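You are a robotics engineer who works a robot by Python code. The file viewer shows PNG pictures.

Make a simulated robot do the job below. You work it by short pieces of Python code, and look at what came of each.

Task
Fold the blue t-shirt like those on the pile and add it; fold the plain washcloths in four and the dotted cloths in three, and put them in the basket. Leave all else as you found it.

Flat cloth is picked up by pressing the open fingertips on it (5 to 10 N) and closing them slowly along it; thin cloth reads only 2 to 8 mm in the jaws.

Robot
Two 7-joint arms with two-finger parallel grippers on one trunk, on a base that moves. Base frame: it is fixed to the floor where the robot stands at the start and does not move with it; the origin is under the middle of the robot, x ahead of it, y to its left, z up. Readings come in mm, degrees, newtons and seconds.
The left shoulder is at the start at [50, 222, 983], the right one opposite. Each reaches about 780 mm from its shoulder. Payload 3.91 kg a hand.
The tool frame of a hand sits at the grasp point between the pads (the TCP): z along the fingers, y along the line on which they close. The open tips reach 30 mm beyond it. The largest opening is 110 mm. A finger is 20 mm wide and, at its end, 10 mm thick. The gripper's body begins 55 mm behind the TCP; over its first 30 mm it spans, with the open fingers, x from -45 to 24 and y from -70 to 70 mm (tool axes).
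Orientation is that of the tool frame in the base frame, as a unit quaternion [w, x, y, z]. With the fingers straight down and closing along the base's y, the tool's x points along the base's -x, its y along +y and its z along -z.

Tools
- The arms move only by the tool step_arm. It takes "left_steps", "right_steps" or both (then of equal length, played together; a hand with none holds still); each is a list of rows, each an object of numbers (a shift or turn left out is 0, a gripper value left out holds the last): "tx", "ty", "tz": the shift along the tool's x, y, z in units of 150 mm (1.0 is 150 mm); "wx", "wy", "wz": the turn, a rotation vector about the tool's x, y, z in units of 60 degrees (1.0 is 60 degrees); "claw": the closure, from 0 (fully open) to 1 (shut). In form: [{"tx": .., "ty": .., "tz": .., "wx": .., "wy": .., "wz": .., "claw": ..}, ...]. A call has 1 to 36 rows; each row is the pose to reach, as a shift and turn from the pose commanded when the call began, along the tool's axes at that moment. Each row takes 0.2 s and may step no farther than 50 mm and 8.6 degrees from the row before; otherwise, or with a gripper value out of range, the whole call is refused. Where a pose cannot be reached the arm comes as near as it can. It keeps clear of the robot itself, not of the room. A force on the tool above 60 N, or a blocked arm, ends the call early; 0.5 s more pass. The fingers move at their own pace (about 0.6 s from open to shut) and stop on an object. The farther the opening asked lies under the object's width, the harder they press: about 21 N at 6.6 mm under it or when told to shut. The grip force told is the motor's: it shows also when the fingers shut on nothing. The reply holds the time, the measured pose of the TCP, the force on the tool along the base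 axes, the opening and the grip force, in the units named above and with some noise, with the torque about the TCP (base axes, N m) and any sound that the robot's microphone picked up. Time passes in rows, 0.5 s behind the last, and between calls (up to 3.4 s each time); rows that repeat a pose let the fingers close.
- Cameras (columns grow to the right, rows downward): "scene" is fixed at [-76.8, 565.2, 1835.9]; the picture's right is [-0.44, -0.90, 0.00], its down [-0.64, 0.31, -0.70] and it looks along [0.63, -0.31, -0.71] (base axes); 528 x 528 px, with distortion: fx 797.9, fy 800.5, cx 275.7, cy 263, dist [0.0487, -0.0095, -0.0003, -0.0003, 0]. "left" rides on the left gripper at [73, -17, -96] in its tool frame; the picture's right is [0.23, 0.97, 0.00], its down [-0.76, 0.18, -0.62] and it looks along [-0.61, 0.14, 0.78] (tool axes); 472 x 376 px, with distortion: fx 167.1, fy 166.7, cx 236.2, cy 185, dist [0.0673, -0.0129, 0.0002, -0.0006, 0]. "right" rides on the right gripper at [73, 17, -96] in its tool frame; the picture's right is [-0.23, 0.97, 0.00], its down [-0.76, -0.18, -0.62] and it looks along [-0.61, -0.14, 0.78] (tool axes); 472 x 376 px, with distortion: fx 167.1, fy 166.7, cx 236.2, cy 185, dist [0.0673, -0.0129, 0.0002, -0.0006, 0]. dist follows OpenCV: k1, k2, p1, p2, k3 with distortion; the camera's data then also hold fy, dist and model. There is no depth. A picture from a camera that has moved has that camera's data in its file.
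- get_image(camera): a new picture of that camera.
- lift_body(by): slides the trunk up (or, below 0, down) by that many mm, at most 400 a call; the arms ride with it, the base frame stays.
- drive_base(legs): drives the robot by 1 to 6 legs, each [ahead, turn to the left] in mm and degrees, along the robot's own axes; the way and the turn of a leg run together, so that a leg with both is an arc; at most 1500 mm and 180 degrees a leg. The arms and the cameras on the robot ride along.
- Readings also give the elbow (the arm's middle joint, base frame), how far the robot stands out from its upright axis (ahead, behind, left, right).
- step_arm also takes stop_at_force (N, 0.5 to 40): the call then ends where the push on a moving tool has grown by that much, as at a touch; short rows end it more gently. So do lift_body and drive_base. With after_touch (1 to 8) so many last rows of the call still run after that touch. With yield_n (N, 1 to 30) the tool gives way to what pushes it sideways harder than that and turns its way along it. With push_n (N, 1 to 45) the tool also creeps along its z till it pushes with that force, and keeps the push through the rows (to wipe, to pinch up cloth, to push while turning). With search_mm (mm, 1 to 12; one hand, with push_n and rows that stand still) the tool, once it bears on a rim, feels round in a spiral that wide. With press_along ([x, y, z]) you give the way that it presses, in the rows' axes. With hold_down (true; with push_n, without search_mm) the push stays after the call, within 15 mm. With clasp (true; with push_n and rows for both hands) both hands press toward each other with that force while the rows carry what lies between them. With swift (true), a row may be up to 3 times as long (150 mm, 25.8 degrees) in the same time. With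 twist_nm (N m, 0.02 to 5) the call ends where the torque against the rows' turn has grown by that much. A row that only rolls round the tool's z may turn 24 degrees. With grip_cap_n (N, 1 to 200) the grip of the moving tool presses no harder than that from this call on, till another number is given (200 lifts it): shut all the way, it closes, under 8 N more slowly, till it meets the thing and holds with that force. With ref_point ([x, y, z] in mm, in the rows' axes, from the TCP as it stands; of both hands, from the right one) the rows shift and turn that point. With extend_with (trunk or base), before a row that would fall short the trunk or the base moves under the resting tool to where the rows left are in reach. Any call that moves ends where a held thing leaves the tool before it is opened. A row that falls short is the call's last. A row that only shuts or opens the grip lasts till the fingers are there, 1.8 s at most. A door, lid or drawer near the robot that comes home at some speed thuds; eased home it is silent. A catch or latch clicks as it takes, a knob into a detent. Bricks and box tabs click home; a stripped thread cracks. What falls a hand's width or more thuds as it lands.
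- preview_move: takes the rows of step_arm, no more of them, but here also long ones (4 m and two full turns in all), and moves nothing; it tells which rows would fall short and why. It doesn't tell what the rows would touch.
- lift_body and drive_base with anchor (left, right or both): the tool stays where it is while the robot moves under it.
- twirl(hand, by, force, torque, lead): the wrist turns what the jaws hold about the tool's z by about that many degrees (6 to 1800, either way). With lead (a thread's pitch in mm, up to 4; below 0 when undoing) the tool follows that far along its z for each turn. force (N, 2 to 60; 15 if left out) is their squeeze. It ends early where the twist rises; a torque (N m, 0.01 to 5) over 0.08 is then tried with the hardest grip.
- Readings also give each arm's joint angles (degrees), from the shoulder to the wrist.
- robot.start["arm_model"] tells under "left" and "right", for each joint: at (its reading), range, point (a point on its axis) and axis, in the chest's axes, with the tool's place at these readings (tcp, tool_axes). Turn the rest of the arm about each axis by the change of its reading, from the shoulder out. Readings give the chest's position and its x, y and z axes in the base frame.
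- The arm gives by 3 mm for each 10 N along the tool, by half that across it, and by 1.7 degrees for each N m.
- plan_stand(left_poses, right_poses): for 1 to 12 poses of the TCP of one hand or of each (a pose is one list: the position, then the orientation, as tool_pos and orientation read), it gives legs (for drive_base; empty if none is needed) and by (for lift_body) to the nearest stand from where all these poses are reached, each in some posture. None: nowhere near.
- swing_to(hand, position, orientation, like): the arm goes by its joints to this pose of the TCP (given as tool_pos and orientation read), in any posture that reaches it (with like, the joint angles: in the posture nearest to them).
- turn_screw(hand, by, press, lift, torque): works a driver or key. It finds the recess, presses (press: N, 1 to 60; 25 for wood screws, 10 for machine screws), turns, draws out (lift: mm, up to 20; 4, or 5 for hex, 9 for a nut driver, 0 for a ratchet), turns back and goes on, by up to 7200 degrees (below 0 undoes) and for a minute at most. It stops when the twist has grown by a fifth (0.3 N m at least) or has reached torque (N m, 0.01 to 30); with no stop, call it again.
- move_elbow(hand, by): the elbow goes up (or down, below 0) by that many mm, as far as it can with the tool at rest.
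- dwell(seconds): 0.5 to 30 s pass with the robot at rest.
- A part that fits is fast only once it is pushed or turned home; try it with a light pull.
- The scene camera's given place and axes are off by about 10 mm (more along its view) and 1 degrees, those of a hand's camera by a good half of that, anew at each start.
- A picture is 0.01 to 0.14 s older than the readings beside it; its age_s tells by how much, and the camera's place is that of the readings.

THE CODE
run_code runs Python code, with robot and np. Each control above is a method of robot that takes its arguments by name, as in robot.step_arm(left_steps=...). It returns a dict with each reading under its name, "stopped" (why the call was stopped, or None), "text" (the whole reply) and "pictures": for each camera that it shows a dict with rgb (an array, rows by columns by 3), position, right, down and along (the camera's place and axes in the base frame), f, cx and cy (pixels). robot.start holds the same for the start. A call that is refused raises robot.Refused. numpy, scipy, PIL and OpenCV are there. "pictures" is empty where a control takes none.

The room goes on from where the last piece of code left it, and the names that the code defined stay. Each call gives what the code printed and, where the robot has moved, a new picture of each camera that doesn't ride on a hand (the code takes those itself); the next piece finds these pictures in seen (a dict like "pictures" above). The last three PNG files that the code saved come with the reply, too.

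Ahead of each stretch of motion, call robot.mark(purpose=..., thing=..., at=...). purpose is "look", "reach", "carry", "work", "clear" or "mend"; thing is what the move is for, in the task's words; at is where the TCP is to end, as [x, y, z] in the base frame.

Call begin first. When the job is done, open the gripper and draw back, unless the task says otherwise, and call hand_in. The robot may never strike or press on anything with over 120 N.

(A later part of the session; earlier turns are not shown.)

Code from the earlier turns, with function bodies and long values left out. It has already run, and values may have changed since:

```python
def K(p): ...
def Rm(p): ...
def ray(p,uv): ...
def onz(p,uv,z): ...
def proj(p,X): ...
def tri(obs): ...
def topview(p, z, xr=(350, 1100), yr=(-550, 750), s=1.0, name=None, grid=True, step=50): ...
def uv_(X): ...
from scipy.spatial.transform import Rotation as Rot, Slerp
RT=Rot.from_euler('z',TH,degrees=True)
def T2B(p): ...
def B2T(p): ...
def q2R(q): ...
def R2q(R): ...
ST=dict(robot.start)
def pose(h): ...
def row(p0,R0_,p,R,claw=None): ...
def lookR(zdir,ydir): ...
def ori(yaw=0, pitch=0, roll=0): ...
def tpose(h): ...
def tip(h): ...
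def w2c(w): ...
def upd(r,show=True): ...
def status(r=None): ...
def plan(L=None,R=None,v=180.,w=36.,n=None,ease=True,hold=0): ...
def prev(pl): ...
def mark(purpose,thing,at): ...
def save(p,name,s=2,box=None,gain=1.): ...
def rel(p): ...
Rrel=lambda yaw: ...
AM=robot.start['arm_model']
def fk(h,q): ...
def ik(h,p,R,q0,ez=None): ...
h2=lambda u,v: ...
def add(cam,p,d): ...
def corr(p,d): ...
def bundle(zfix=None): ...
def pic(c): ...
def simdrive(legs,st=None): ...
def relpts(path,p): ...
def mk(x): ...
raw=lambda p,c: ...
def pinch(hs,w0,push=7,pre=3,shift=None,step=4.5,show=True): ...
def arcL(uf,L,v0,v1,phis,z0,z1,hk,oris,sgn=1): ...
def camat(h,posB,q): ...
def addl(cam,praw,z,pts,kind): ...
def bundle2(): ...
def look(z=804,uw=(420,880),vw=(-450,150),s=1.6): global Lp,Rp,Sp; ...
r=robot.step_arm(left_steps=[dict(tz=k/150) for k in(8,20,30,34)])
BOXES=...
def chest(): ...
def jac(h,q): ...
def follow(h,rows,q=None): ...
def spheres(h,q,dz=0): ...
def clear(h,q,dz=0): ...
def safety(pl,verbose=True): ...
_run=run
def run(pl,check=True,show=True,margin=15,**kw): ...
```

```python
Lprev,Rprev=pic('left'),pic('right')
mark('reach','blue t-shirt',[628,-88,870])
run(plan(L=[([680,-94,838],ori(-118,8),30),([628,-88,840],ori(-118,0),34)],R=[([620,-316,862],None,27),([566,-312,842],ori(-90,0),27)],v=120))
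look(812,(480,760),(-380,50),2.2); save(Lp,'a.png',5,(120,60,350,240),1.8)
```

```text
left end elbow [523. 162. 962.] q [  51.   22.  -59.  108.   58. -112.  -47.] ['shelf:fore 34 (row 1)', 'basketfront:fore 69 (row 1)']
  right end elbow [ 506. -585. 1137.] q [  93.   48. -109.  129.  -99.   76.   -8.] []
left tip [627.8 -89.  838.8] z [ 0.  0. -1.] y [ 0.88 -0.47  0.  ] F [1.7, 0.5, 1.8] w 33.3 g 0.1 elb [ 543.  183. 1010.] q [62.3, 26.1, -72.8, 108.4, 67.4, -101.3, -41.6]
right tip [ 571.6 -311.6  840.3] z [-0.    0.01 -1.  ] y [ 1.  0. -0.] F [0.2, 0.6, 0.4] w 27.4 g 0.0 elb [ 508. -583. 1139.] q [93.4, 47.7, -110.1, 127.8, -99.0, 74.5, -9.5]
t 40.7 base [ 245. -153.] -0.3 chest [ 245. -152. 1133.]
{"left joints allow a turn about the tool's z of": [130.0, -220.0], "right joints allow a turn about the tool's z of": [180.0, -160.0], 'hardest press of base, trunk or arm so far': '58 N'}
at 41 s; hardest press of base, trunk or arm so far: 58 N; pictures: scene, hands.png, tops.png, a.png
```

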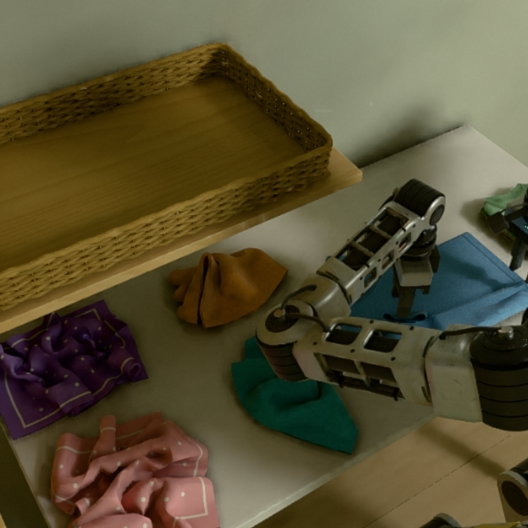

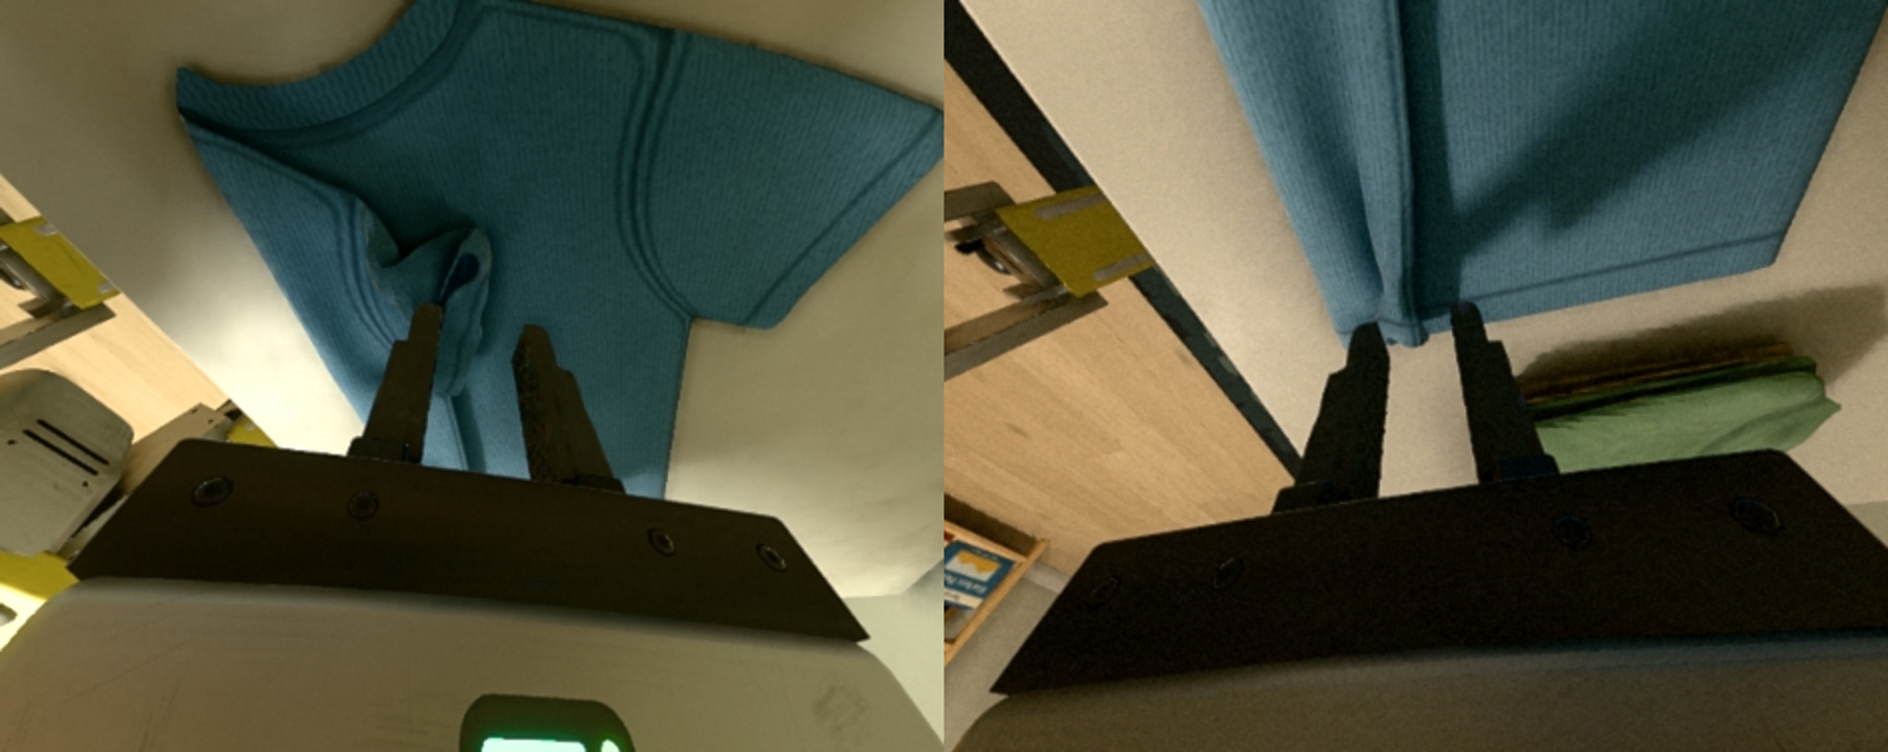

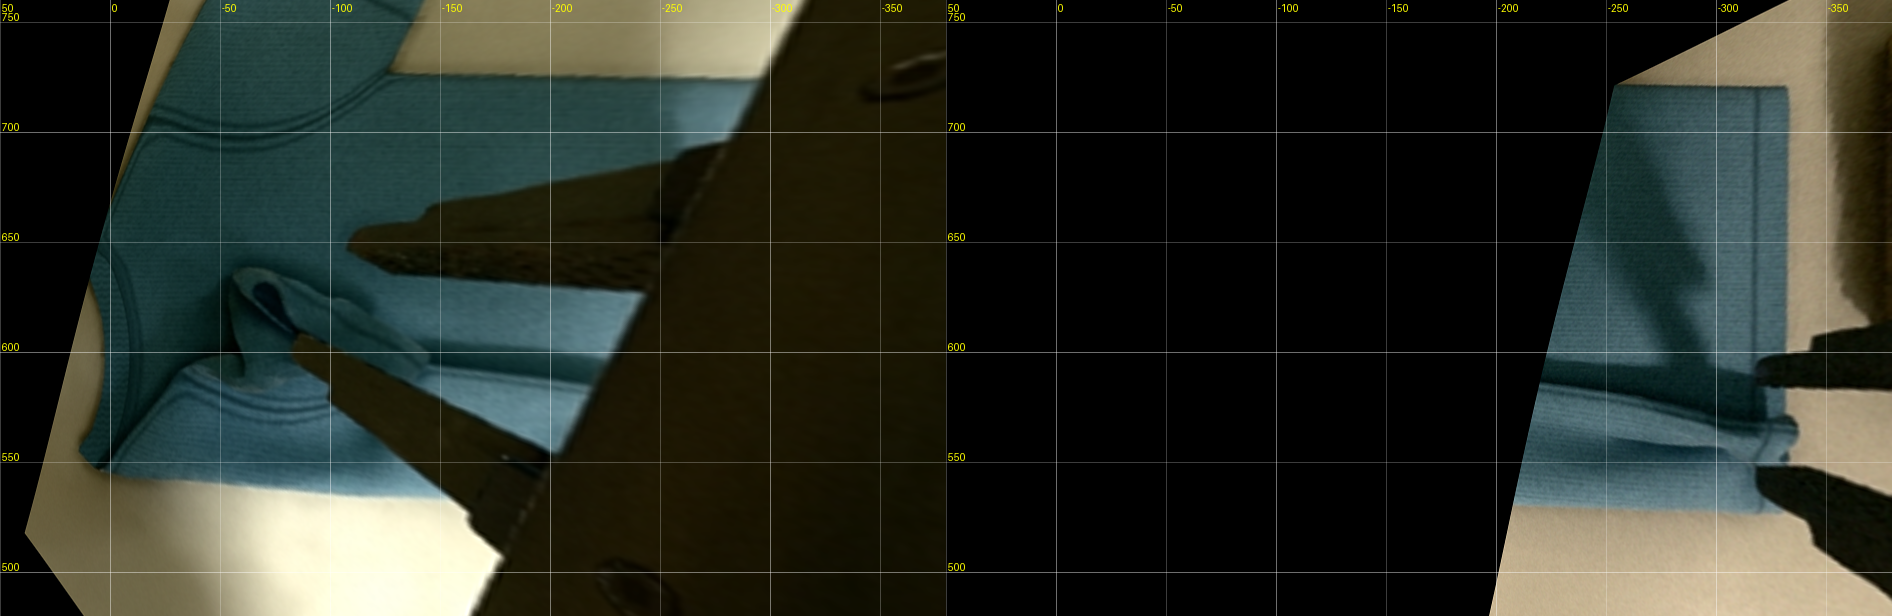

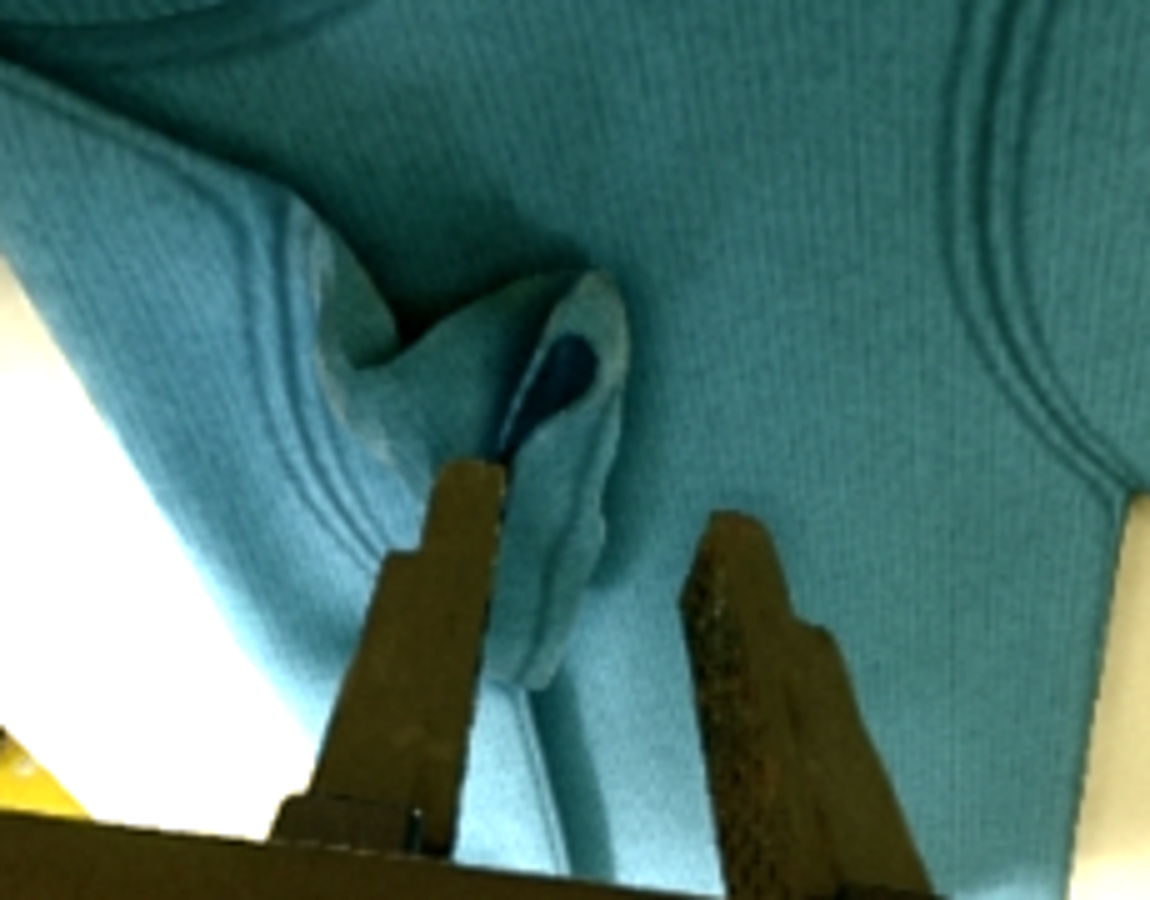

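```python
mark('work','blue t-shirt',[702,-104,839])
run(plan(L=[([621,-86,824],None),([622,-86,809.5],None),([660,-96,808],None),([700,-104,808],None)],
         R=[([566,-316,824],None),([566,-318,809],None),([595,-318,807],None),([624,-318,807],None)],v=70))
look(808,(480,830),(-380,50),2.2)
```

```text
left end elbow [ 557.  146. 1011.] q [ 64.  19. -74.  87.  65. -95. -54.] ['shelf:wrist 42 (row 1)']
  right end elbow [ 520. -570. 1125.] q [  90.   44. -111.  114.  -99.   71.  -19.] []
left tip [ 700.3 -103.4  809. ] z [ 0.  0. -1.] y [ 0.88 -0.47  0.  ] F [0.5, 0.6, 0.4] w 33.3 g 0.3 elb [ 557.  146. 1009.] q [64.1, 18.8, -73.7, 87.2, 65.1, -95.6, -54.1]
right tip [ 624.1 -318.1  807.3] z [ 0.01  0.   -1.  ] y [1.   0.   0.01] F [1.1, 2.3, -0.8] w 27.5 g 0.3 elb [ 520. -570. 1126.] q [90.9, 44.1, -111.9, 114.9, -98.9, 70.4, -18.2]
t 43.1 base [ 245. -153.] -0.3 chest [ 245. -152. 1130.]
{"left joints allow a turn about the tool's z of": [120.0, -240.0], "right joints allow a turn about the tool's z of": [190.0, -150.0], 'hardest press of base, trunk or arm so far': '58 N'}
at 43 s; hardest press of base, trunk or arm so far: 58 N; pictures: scene, hands.png, tops.png
```

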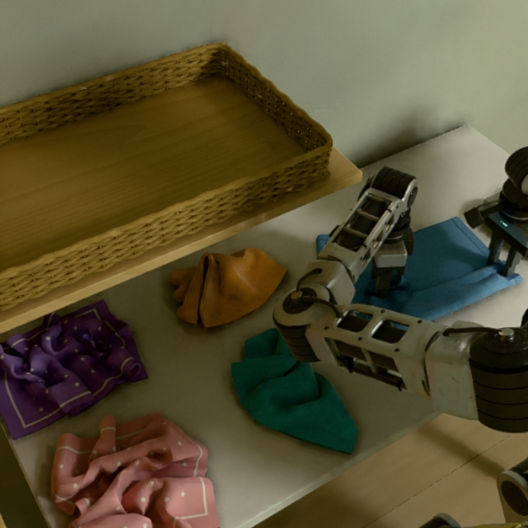

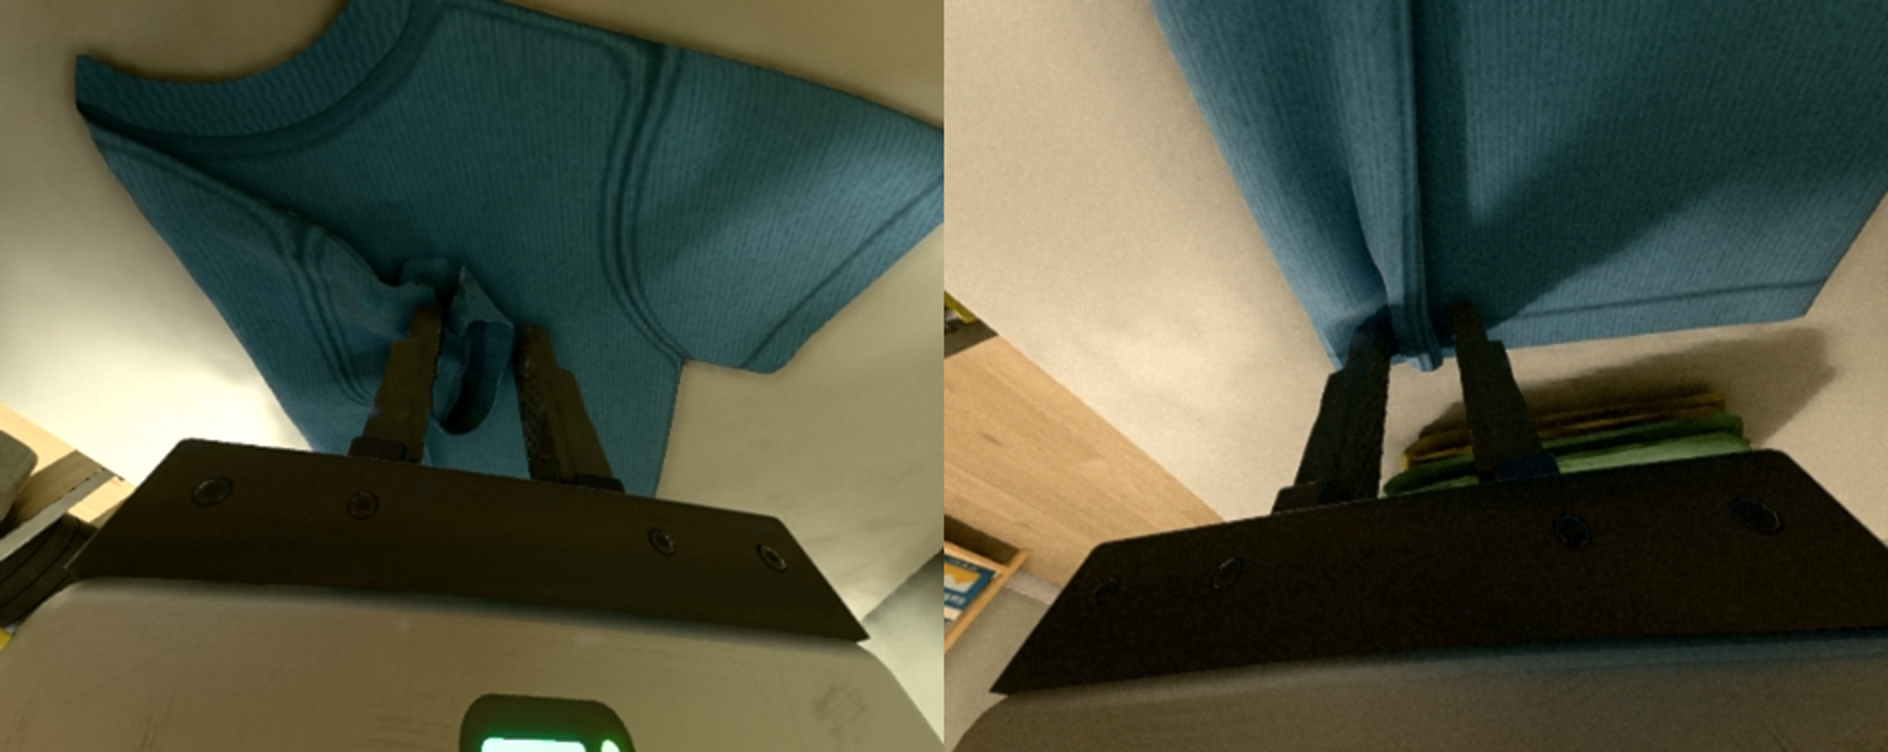

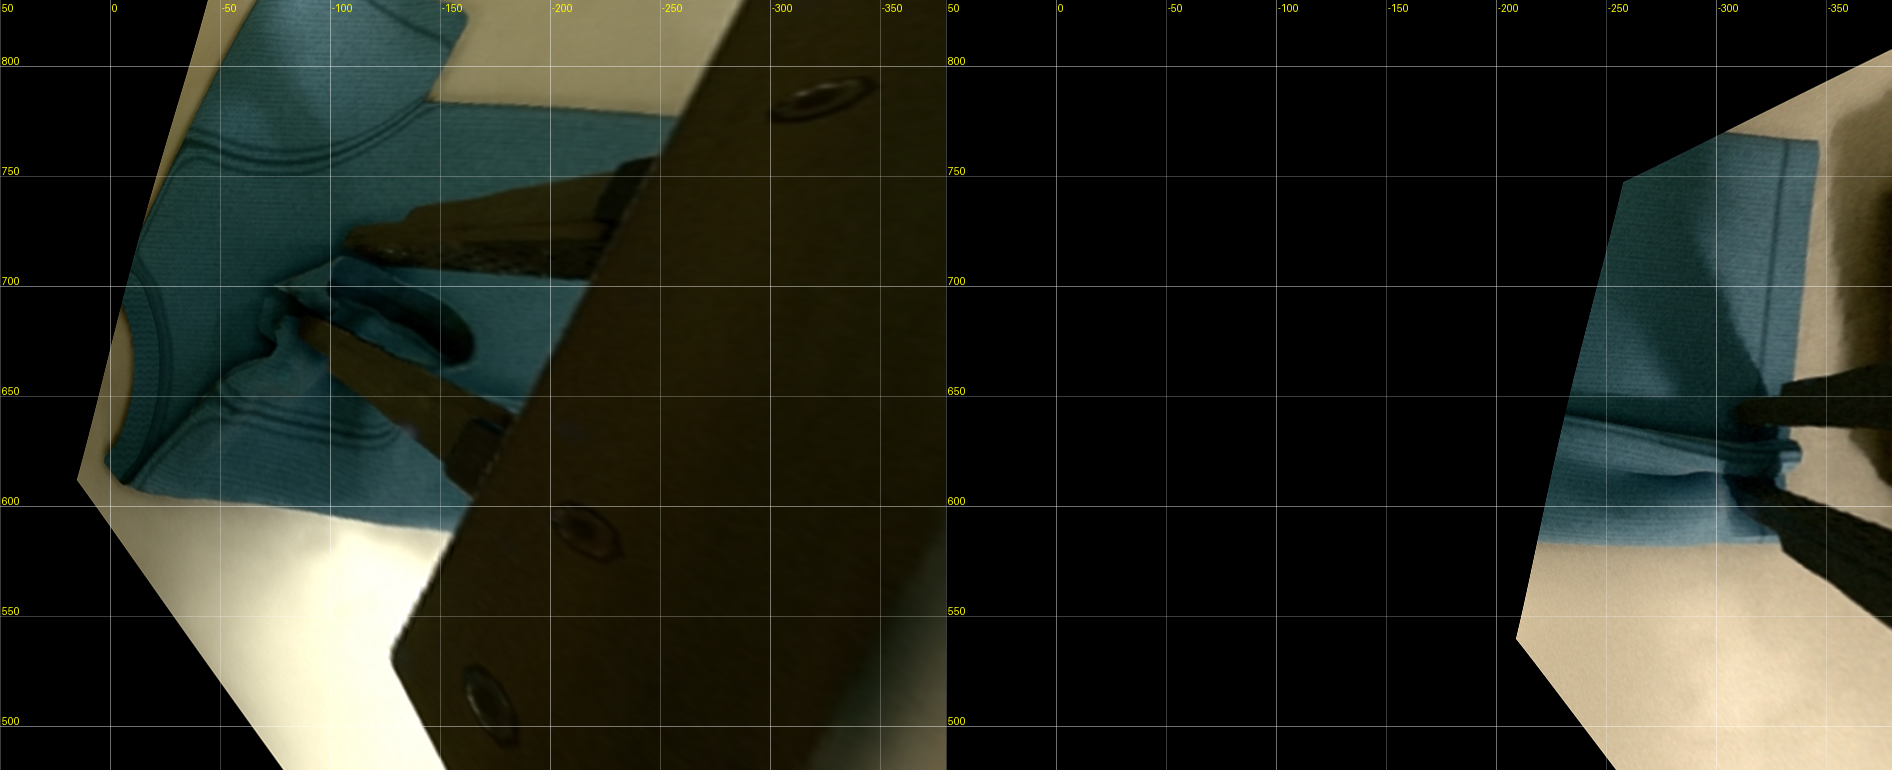

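```python
mark('mend','blue t-shirt',[673,-89,833])
run(plan(L=[([699,-103,832],None,33),([678,-91,833],None,4),([673.4,-89,815],None,4),([673.4,-89,803],None,4)],
         R=[([623,-317,828],None,27),([602,-316,828],None,4),([599.5,-316,815],None,4),([599.5,-316,803],None,4)],v=90))
yl=np.array([.88,-.47,0])
mark('work','blue t-shirt',[702,-104,833])
run(plan(L=[(np.array([673.4,-89,803])+33*yl,None,70)],R=[([599.5+25,-316,803],None,54)],n=7,ease=False))
look(806,(480,830),(-380,50),2.2)
```

```text
left end elbow [ 546.  169. 1002.] q [ 62.  23. -74.  95.  65. -96. -51.] ['shelf:fore 24 (row 3)', 'basketfront:fore 55 (row 2)']
  right end elbow [ 516. -574. 1124.] q [  90.   45. -113.  120. -102.   70.  -14.] []
left tip [673.8 -89.7 804.9] z [ 0.01 -0.01 -1.  ] y [ 0.88 -0.47  0.01] F [2.1, 1.2, 7.2] w 3.2 g 0.1 elb [ 546.  169. 1001.] q [61.6, 23.4, -73.6, 95.9, 64.2, -96.0, -50.5]
right tip [ 599.6 -315.9  805.1] z [ 0.01  0.   -1.  ] y [1.   0.   0.01] F [-0.5, 3.1, 5.9] w 3.4 g 0.1 elb [ 515. -575. 1122.] q [90.0, 45.6, -112.1, 120.2, -102.1, 70.8, -13.5]
t 45.3 base [ 245. -153.] -0.3 chest [ 245. -152. 1130.]
{"left joints allow a turn about the tool's z of": [120.0, -240.0], "right joints allow a turn about the tool's z of": [190.0, -160.0], 'hardest press of base, trunk or arm so far': '58 N'}
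  left end elbow [ 556.  146. 1006.] q [ 63.  19. -74.  87.  64. -95. -55.] ['shelf:fore 47 (row 7)']
  right end elbow [ 521. -568. 1122.] q [  90.   44. -111.  114. -100.   70.  -18.] []
left tip [ 700.9 -103.2  803.5] z [-0.  0. -1.] y [ 0.88 -0.47 -0.  ] F [-3.3, 2.4, 6.2] w 69.7 g 0.3 elb [ 556.  145. 1006.] q [63.4, 18.4, -73.6, 86.2, 64.5, -95.3, -54.8]
right tip [ 623.8 -315.4  804.1] z [ 0.01  0.   -1.  ] y [1.   0.   0.01] F [-3.0, 0.6, 10.1] w 53.6 g 0.0 elb [ 521. -568. 1121.] q [89.7, 43.8, -111.1, 114.7, -100.2, 70.6, -17.5]
t 47.0 base [ 245. -153.] -0.3 chest [ 244. -152. 1130.]
{"left joints allow a turn about the tool's z of": [120.0, -240.0], "right joints allow a turn about the tool's z of": [190.0, -150.0], 'hardest press of base, trunk or arm so far': '58 N'}
at 47 s; hardest press of base, trunk or arm so far: 58 N; pictures: scene, hands.png, tops.png
```

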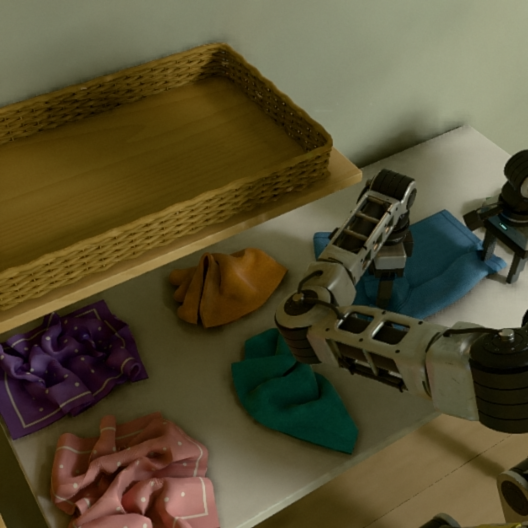

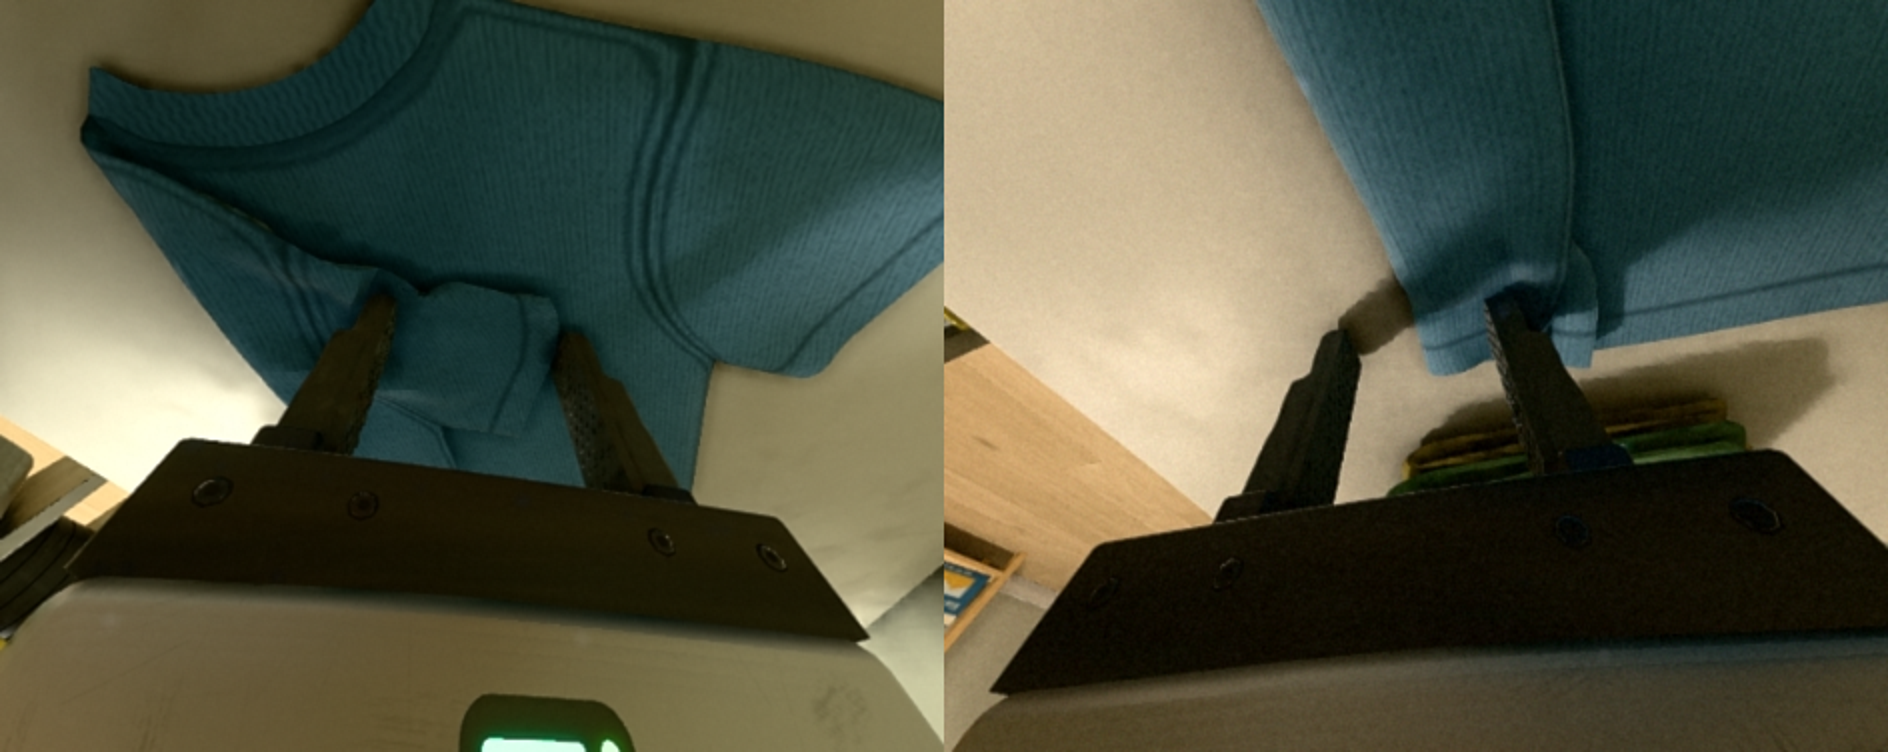

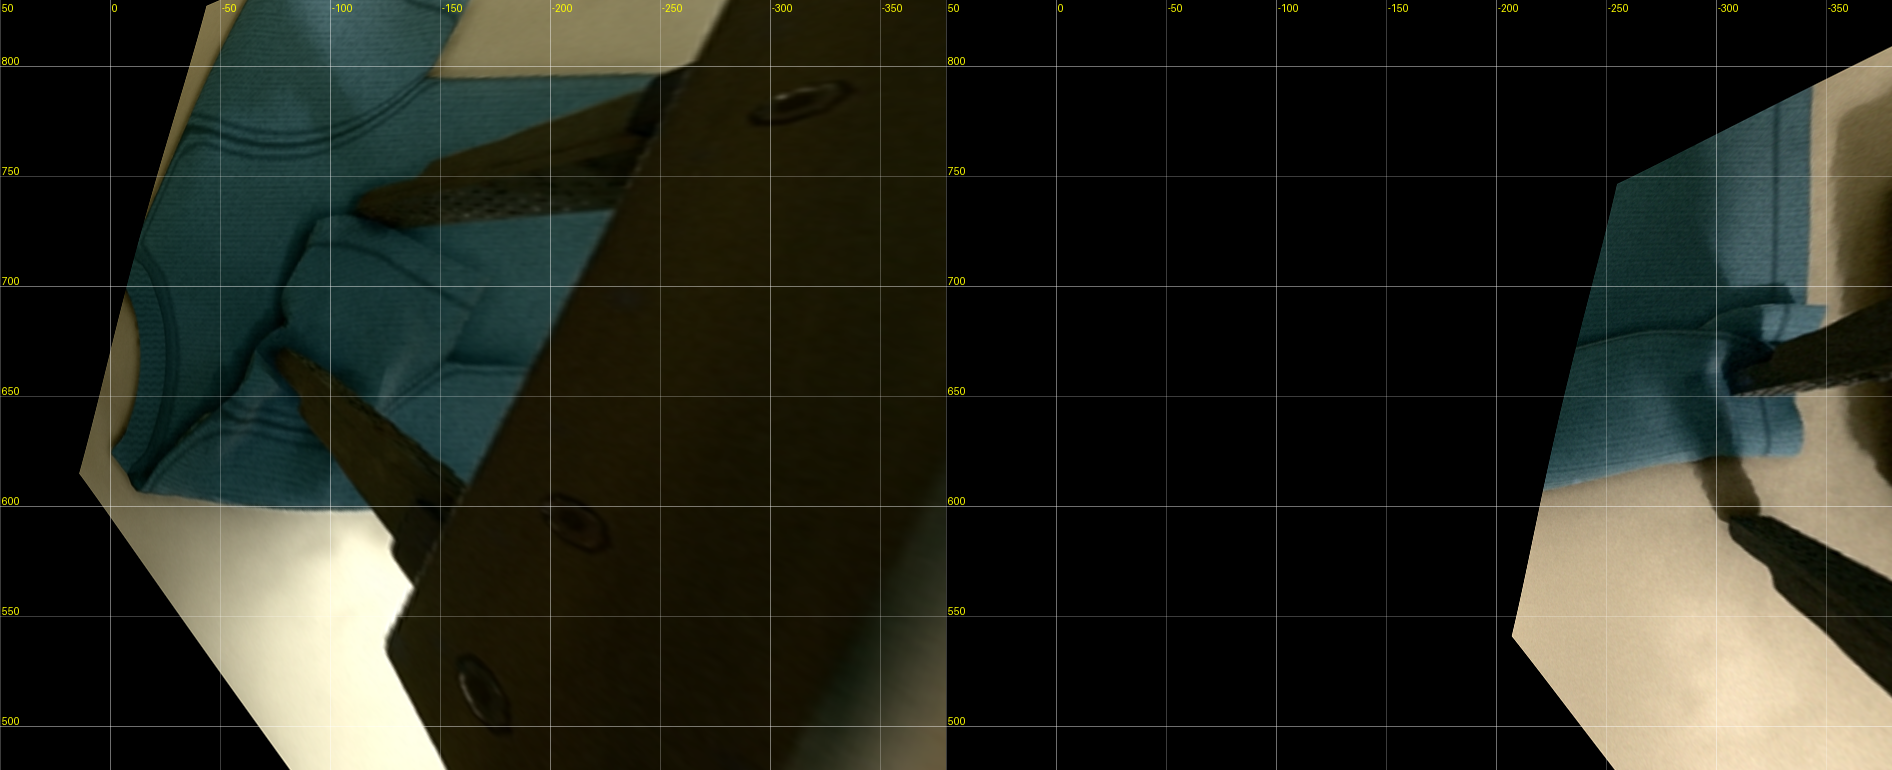

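```python
mark('mend','blue t-shirt',[633,-100,833])
run(plan(L=[(tip('left')+[-68,3,0.3],)],R=[(tip('right')+[-92,2,0.8],)],v=70))
look(806,(460,830),(-380,50),2.2)
```

```text
left end elbow [539. 170. 992.] q [ 59.  24. -75. 104.  63. -98. -44.] ['shelf:fore 48 (row 1)']
  right end elbow [ 503. -586. 1117.] q [  89.   48. -114.  134. -110.   73.   -1.] []
left tip [ 635.5 -101.1  803.7] z [ 0.  0. -1.] y [ 0.88 -0.47  0.  ] F [3.5, 2.0, 9.6] w 69.1 g 0.1 elb [541. 171. 996.] q [59.8, 23.6, -75.5, 103.1, 63.3, -97.2, -43.5]
right tip [ 534.1 -313.4  804.6] z [ 0.01 -0.   -1.  ] y [1.   0.   0.01] F [1.9, 0.7, 5.5] w 54.5 g 1.2 elb [ 506. -585. 1119.] q [88.3, 48.2, -114.8, 133.5, -110.2, 72.3, -1.5]
t 49.0 base [ 245. -153.] -0.3 chest [ 245. -152. 1133.]
{"left joints allow a turn about the tool's z of": [130.0, -230.0], "right joints allow a turn about the tool's z of": [180.0, -180.0], 'hardest press of base, trunk or arm so far': '58 N'}
at 49 s; hardest press of base, trunk or arm so far: 58 N; pictures: scene, hands.png, tops.png
```

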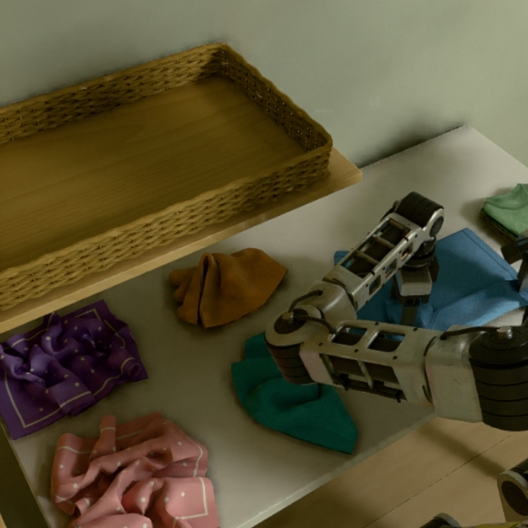

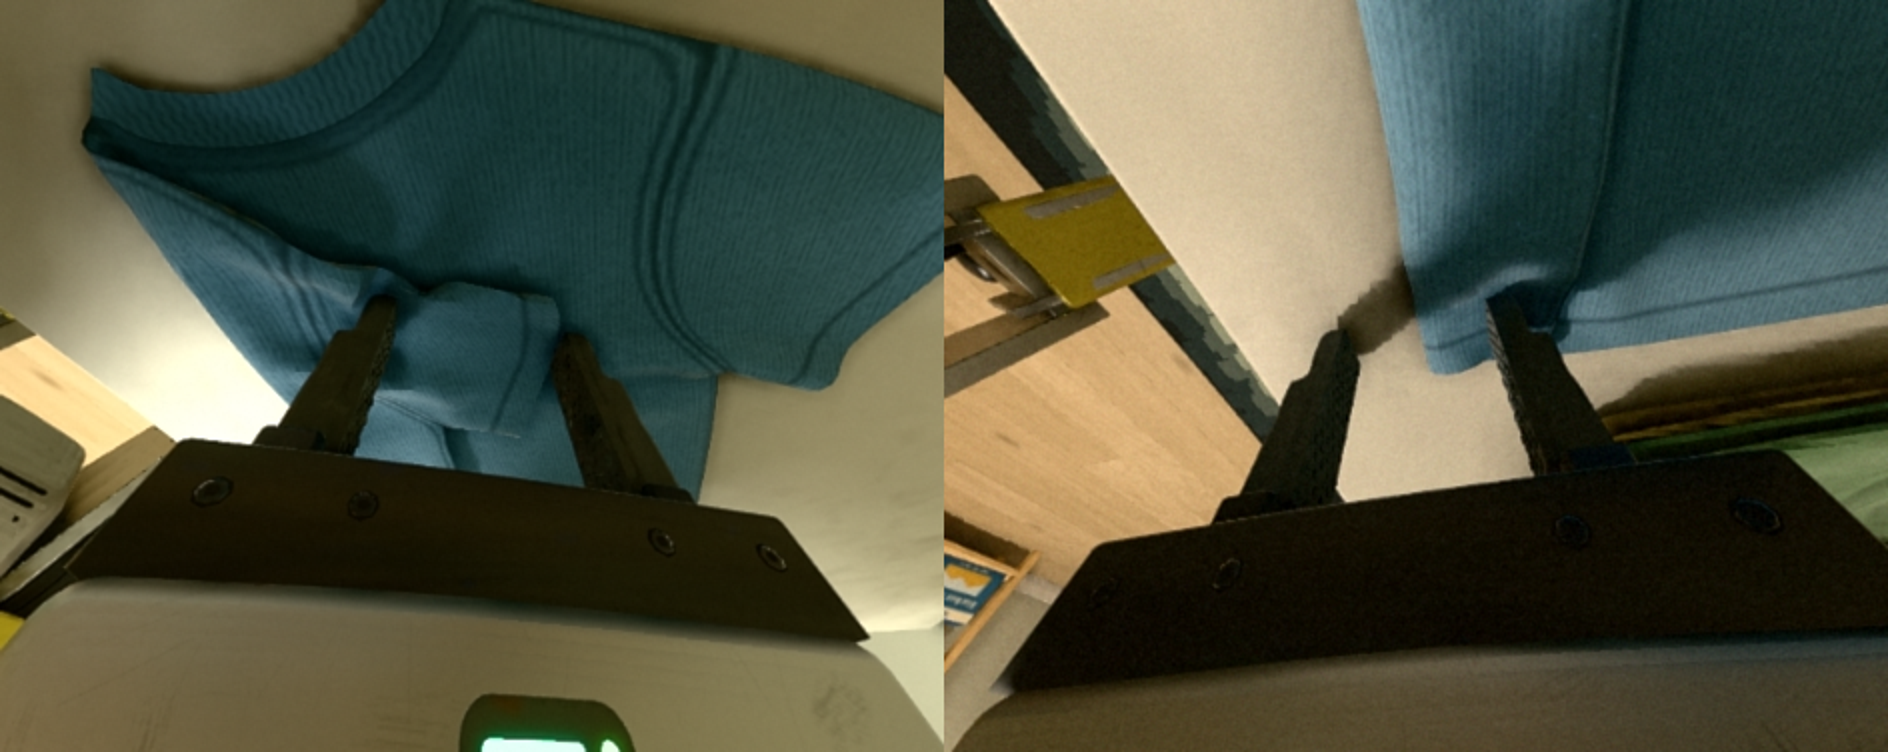

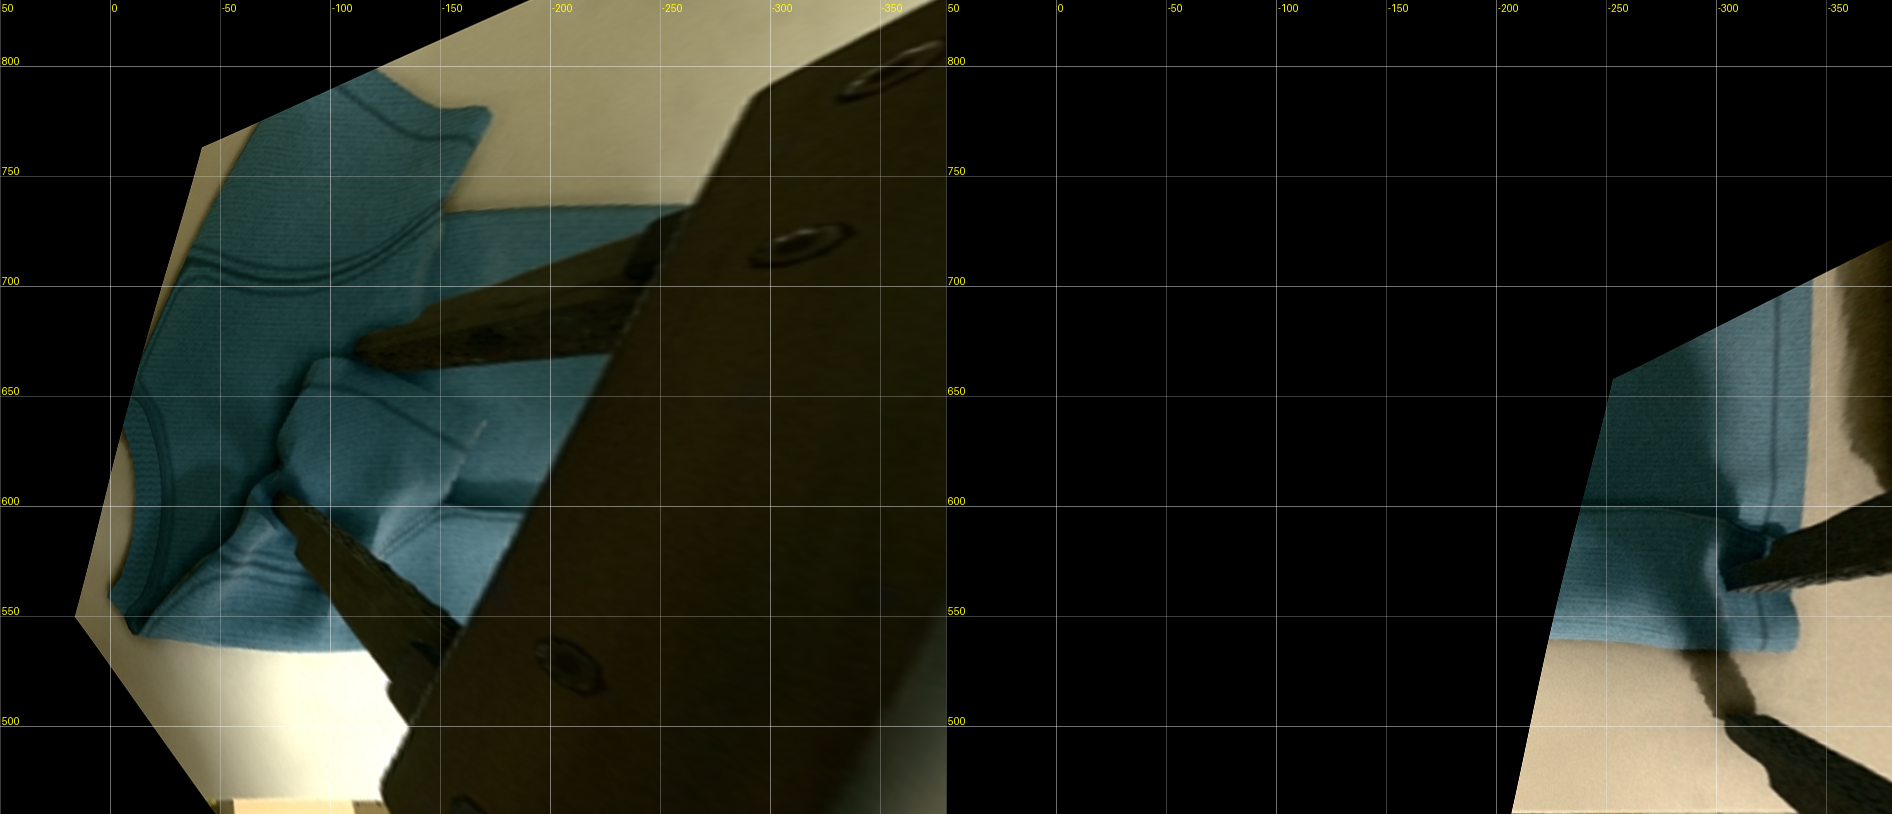

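```python
mark('work','blue t-shirt',[635,-95,833])
run(plan(L=[(tip('left')+[0,7,0],)],R=[(tip('right')+[0,-6,0],)],n=2,ease=False),show=False)
mark('reach','blue t-shirt',[785,-100,852])
tl,tr=tip('left'),tip('right')
run(plan(L=[(tl+[0,0,16],None,69),([700,-98,828],None,45),([780,-100,822],ori(-122,0),24)],
         R=[(tr+[0,0,16],None,54),([620,-322,835],None,35),([716,-326,825],ori(-90,0),24)],v=150))
look(803,(500,860),(-380,50),2.2)
```

```text
left end elbow [538. 177. 997.] q [ 60.  25. -75. 104.  63. -97. -44.] ['shelf:wrist 61 (row 2)']
  right end elbow [ 500. -590. 1119.] q [  89.   50. -115.  134. -110.   72.   -3.] []
  left end elbow [ 576.  104. 1039.] q [ 70.  10. -73.  62.  67. -92. -73.] ['shelf:fore 23 (row 7)', 'basketfront:fore 44 (row 8)']
  right end elbow [ 542. -540. 1131.] q [  91.   37. -108.   92.  -90.   73.  -35.] []
left tip [779.8 -98.  819.2] z [ 0.  0. -1.] y [ 0.85 -0.53  0.  ] F [-1.5, 1.5, 0.8] w 23.6 g 0.1 elb [ 575.  106. 1037.] q [69.7, 10.8, -72.9, 62.8, 66.1, -91.9, -73.5]
right tip [ 715.3 -328.3  821.2] z [-0.01 -0.   -1.  ] y [ 1.   -0.   -0.01] F [-0.9, 1.3, 0.8] w 24.8 g 0.1 elb [ 542. -541. 1126.] q [89.4, 37.4, -106.8, 92.1, -90.8, 73.1, -35.3]
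t 51.9 base [ 245. -153.] -0.3 chest [ 245. -152. 1135.]
{"left joints allow a turn about the tool's z of": [100.0, -280.0], "right joints allow a turn about the tool's z of": [200.0, -130.0], 'hardest press of base, trunk or arm so far': '58 N'}
at 52 s; hardest press of base, trunk or arm so far: 58 N; pictures: scene, hands.png, tops.png
```

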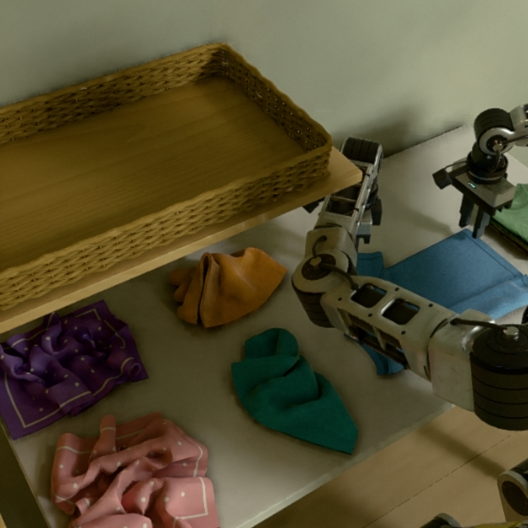

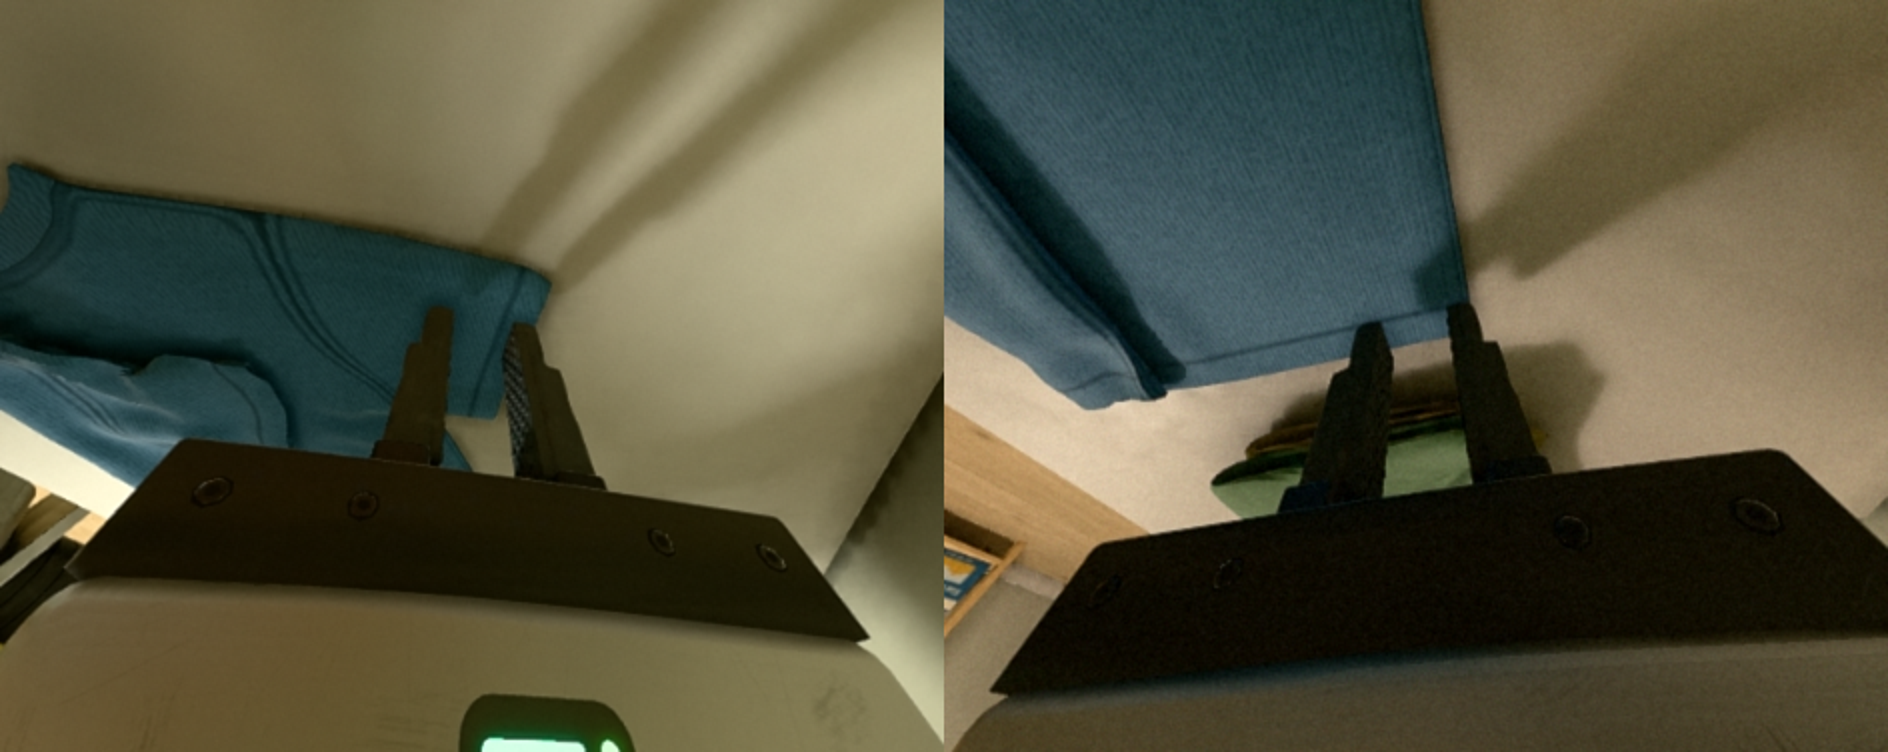

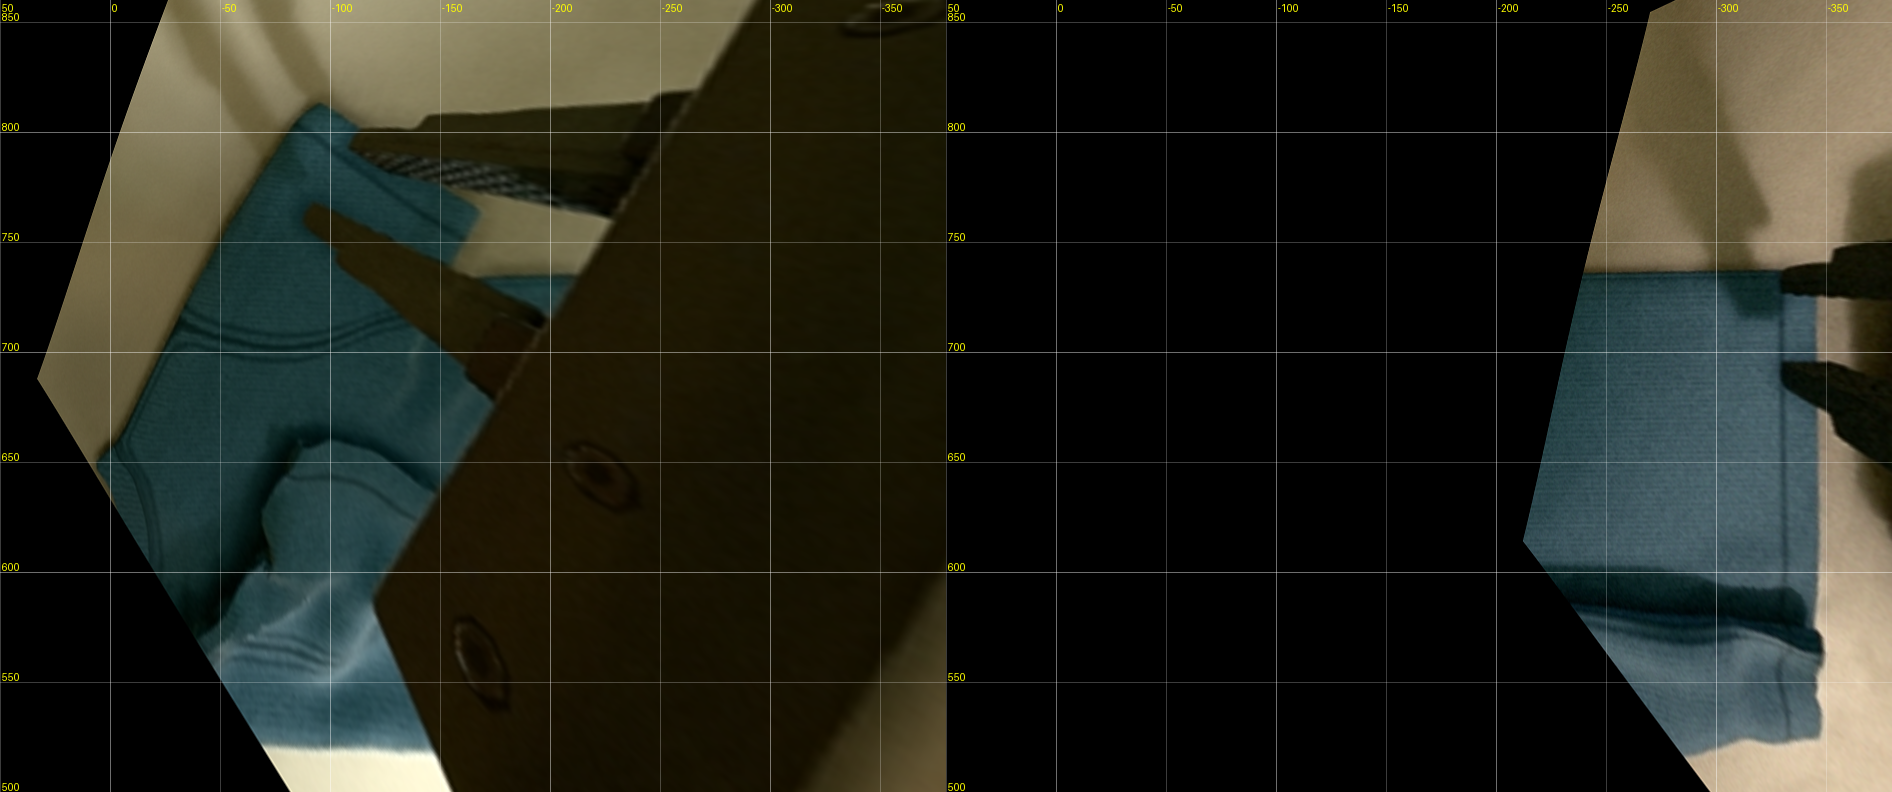

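```python
mark('reach','blue t-shirt',[780.6,-107.6,832])
run(plan(L=[([780.6,-106.5,810],ori(-124),24),([780.6,-107.6,802],ori(-124),24)],R=[([718,-329,810],ori(-90),24),([718,-329,802],ori(-90),24)],v=60),show=False)
mark('work','blue t-shirt',[772,-102,832])
r=pinch(['left','right'],24,pre=2,shift=dict(left=-1,right=-1))
look(803,(500,860),(-380,50),2.2)
```

```text
left end elbow [ 575.   94. 1032.] q [ 69.   9. -74.  59.  65. -90. -76.] ['shelf:fore 27 (row 1)', 'basketfront:fore 49 (row 1)']
  right end elbow [ 543. -538. 1117.] q [  87.   37. -108.   90.  -92.   71.  -36.] []
left tip [ 773.2 -103.3  801.8] z [ 0.  0. -1.] y [ 0.83 -0.56  0.  ] F [2.3, 0.5, 6.8] w 4.4 g 21.0 elb [ 572.  103. 1028.] q [67.8, 10.3, -73.5, 62.7, 65.2, -90.3, -74.7]
right tip [ 709.4 -328.4  802.2] z [ 0.01 -0.   -1.  ] y [ 1.   -0.    0.01] F [3.5, 0.5, 7.1] w 4.0 g 21.4 elb [ 541. -542. 1117.] q [87.4, 37.7, -107.7, 93.0, -93.4, 70.7, -33.8]
t 55.4 base [ 245. -153.] -0.3 chest [ 244. -152. 1135.]
{"left joints allow a turn about the tool's z of": [100.0, -280.0], "right joints allow a turn about the tool's z of": [200.0, -130.0], 'hardest press of base, trunk or arm so far': '58 N'}
at 55 s; hardest press of base, trunk or arm so far: 58 N; pictures: scene, hands.png, tops.png
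```

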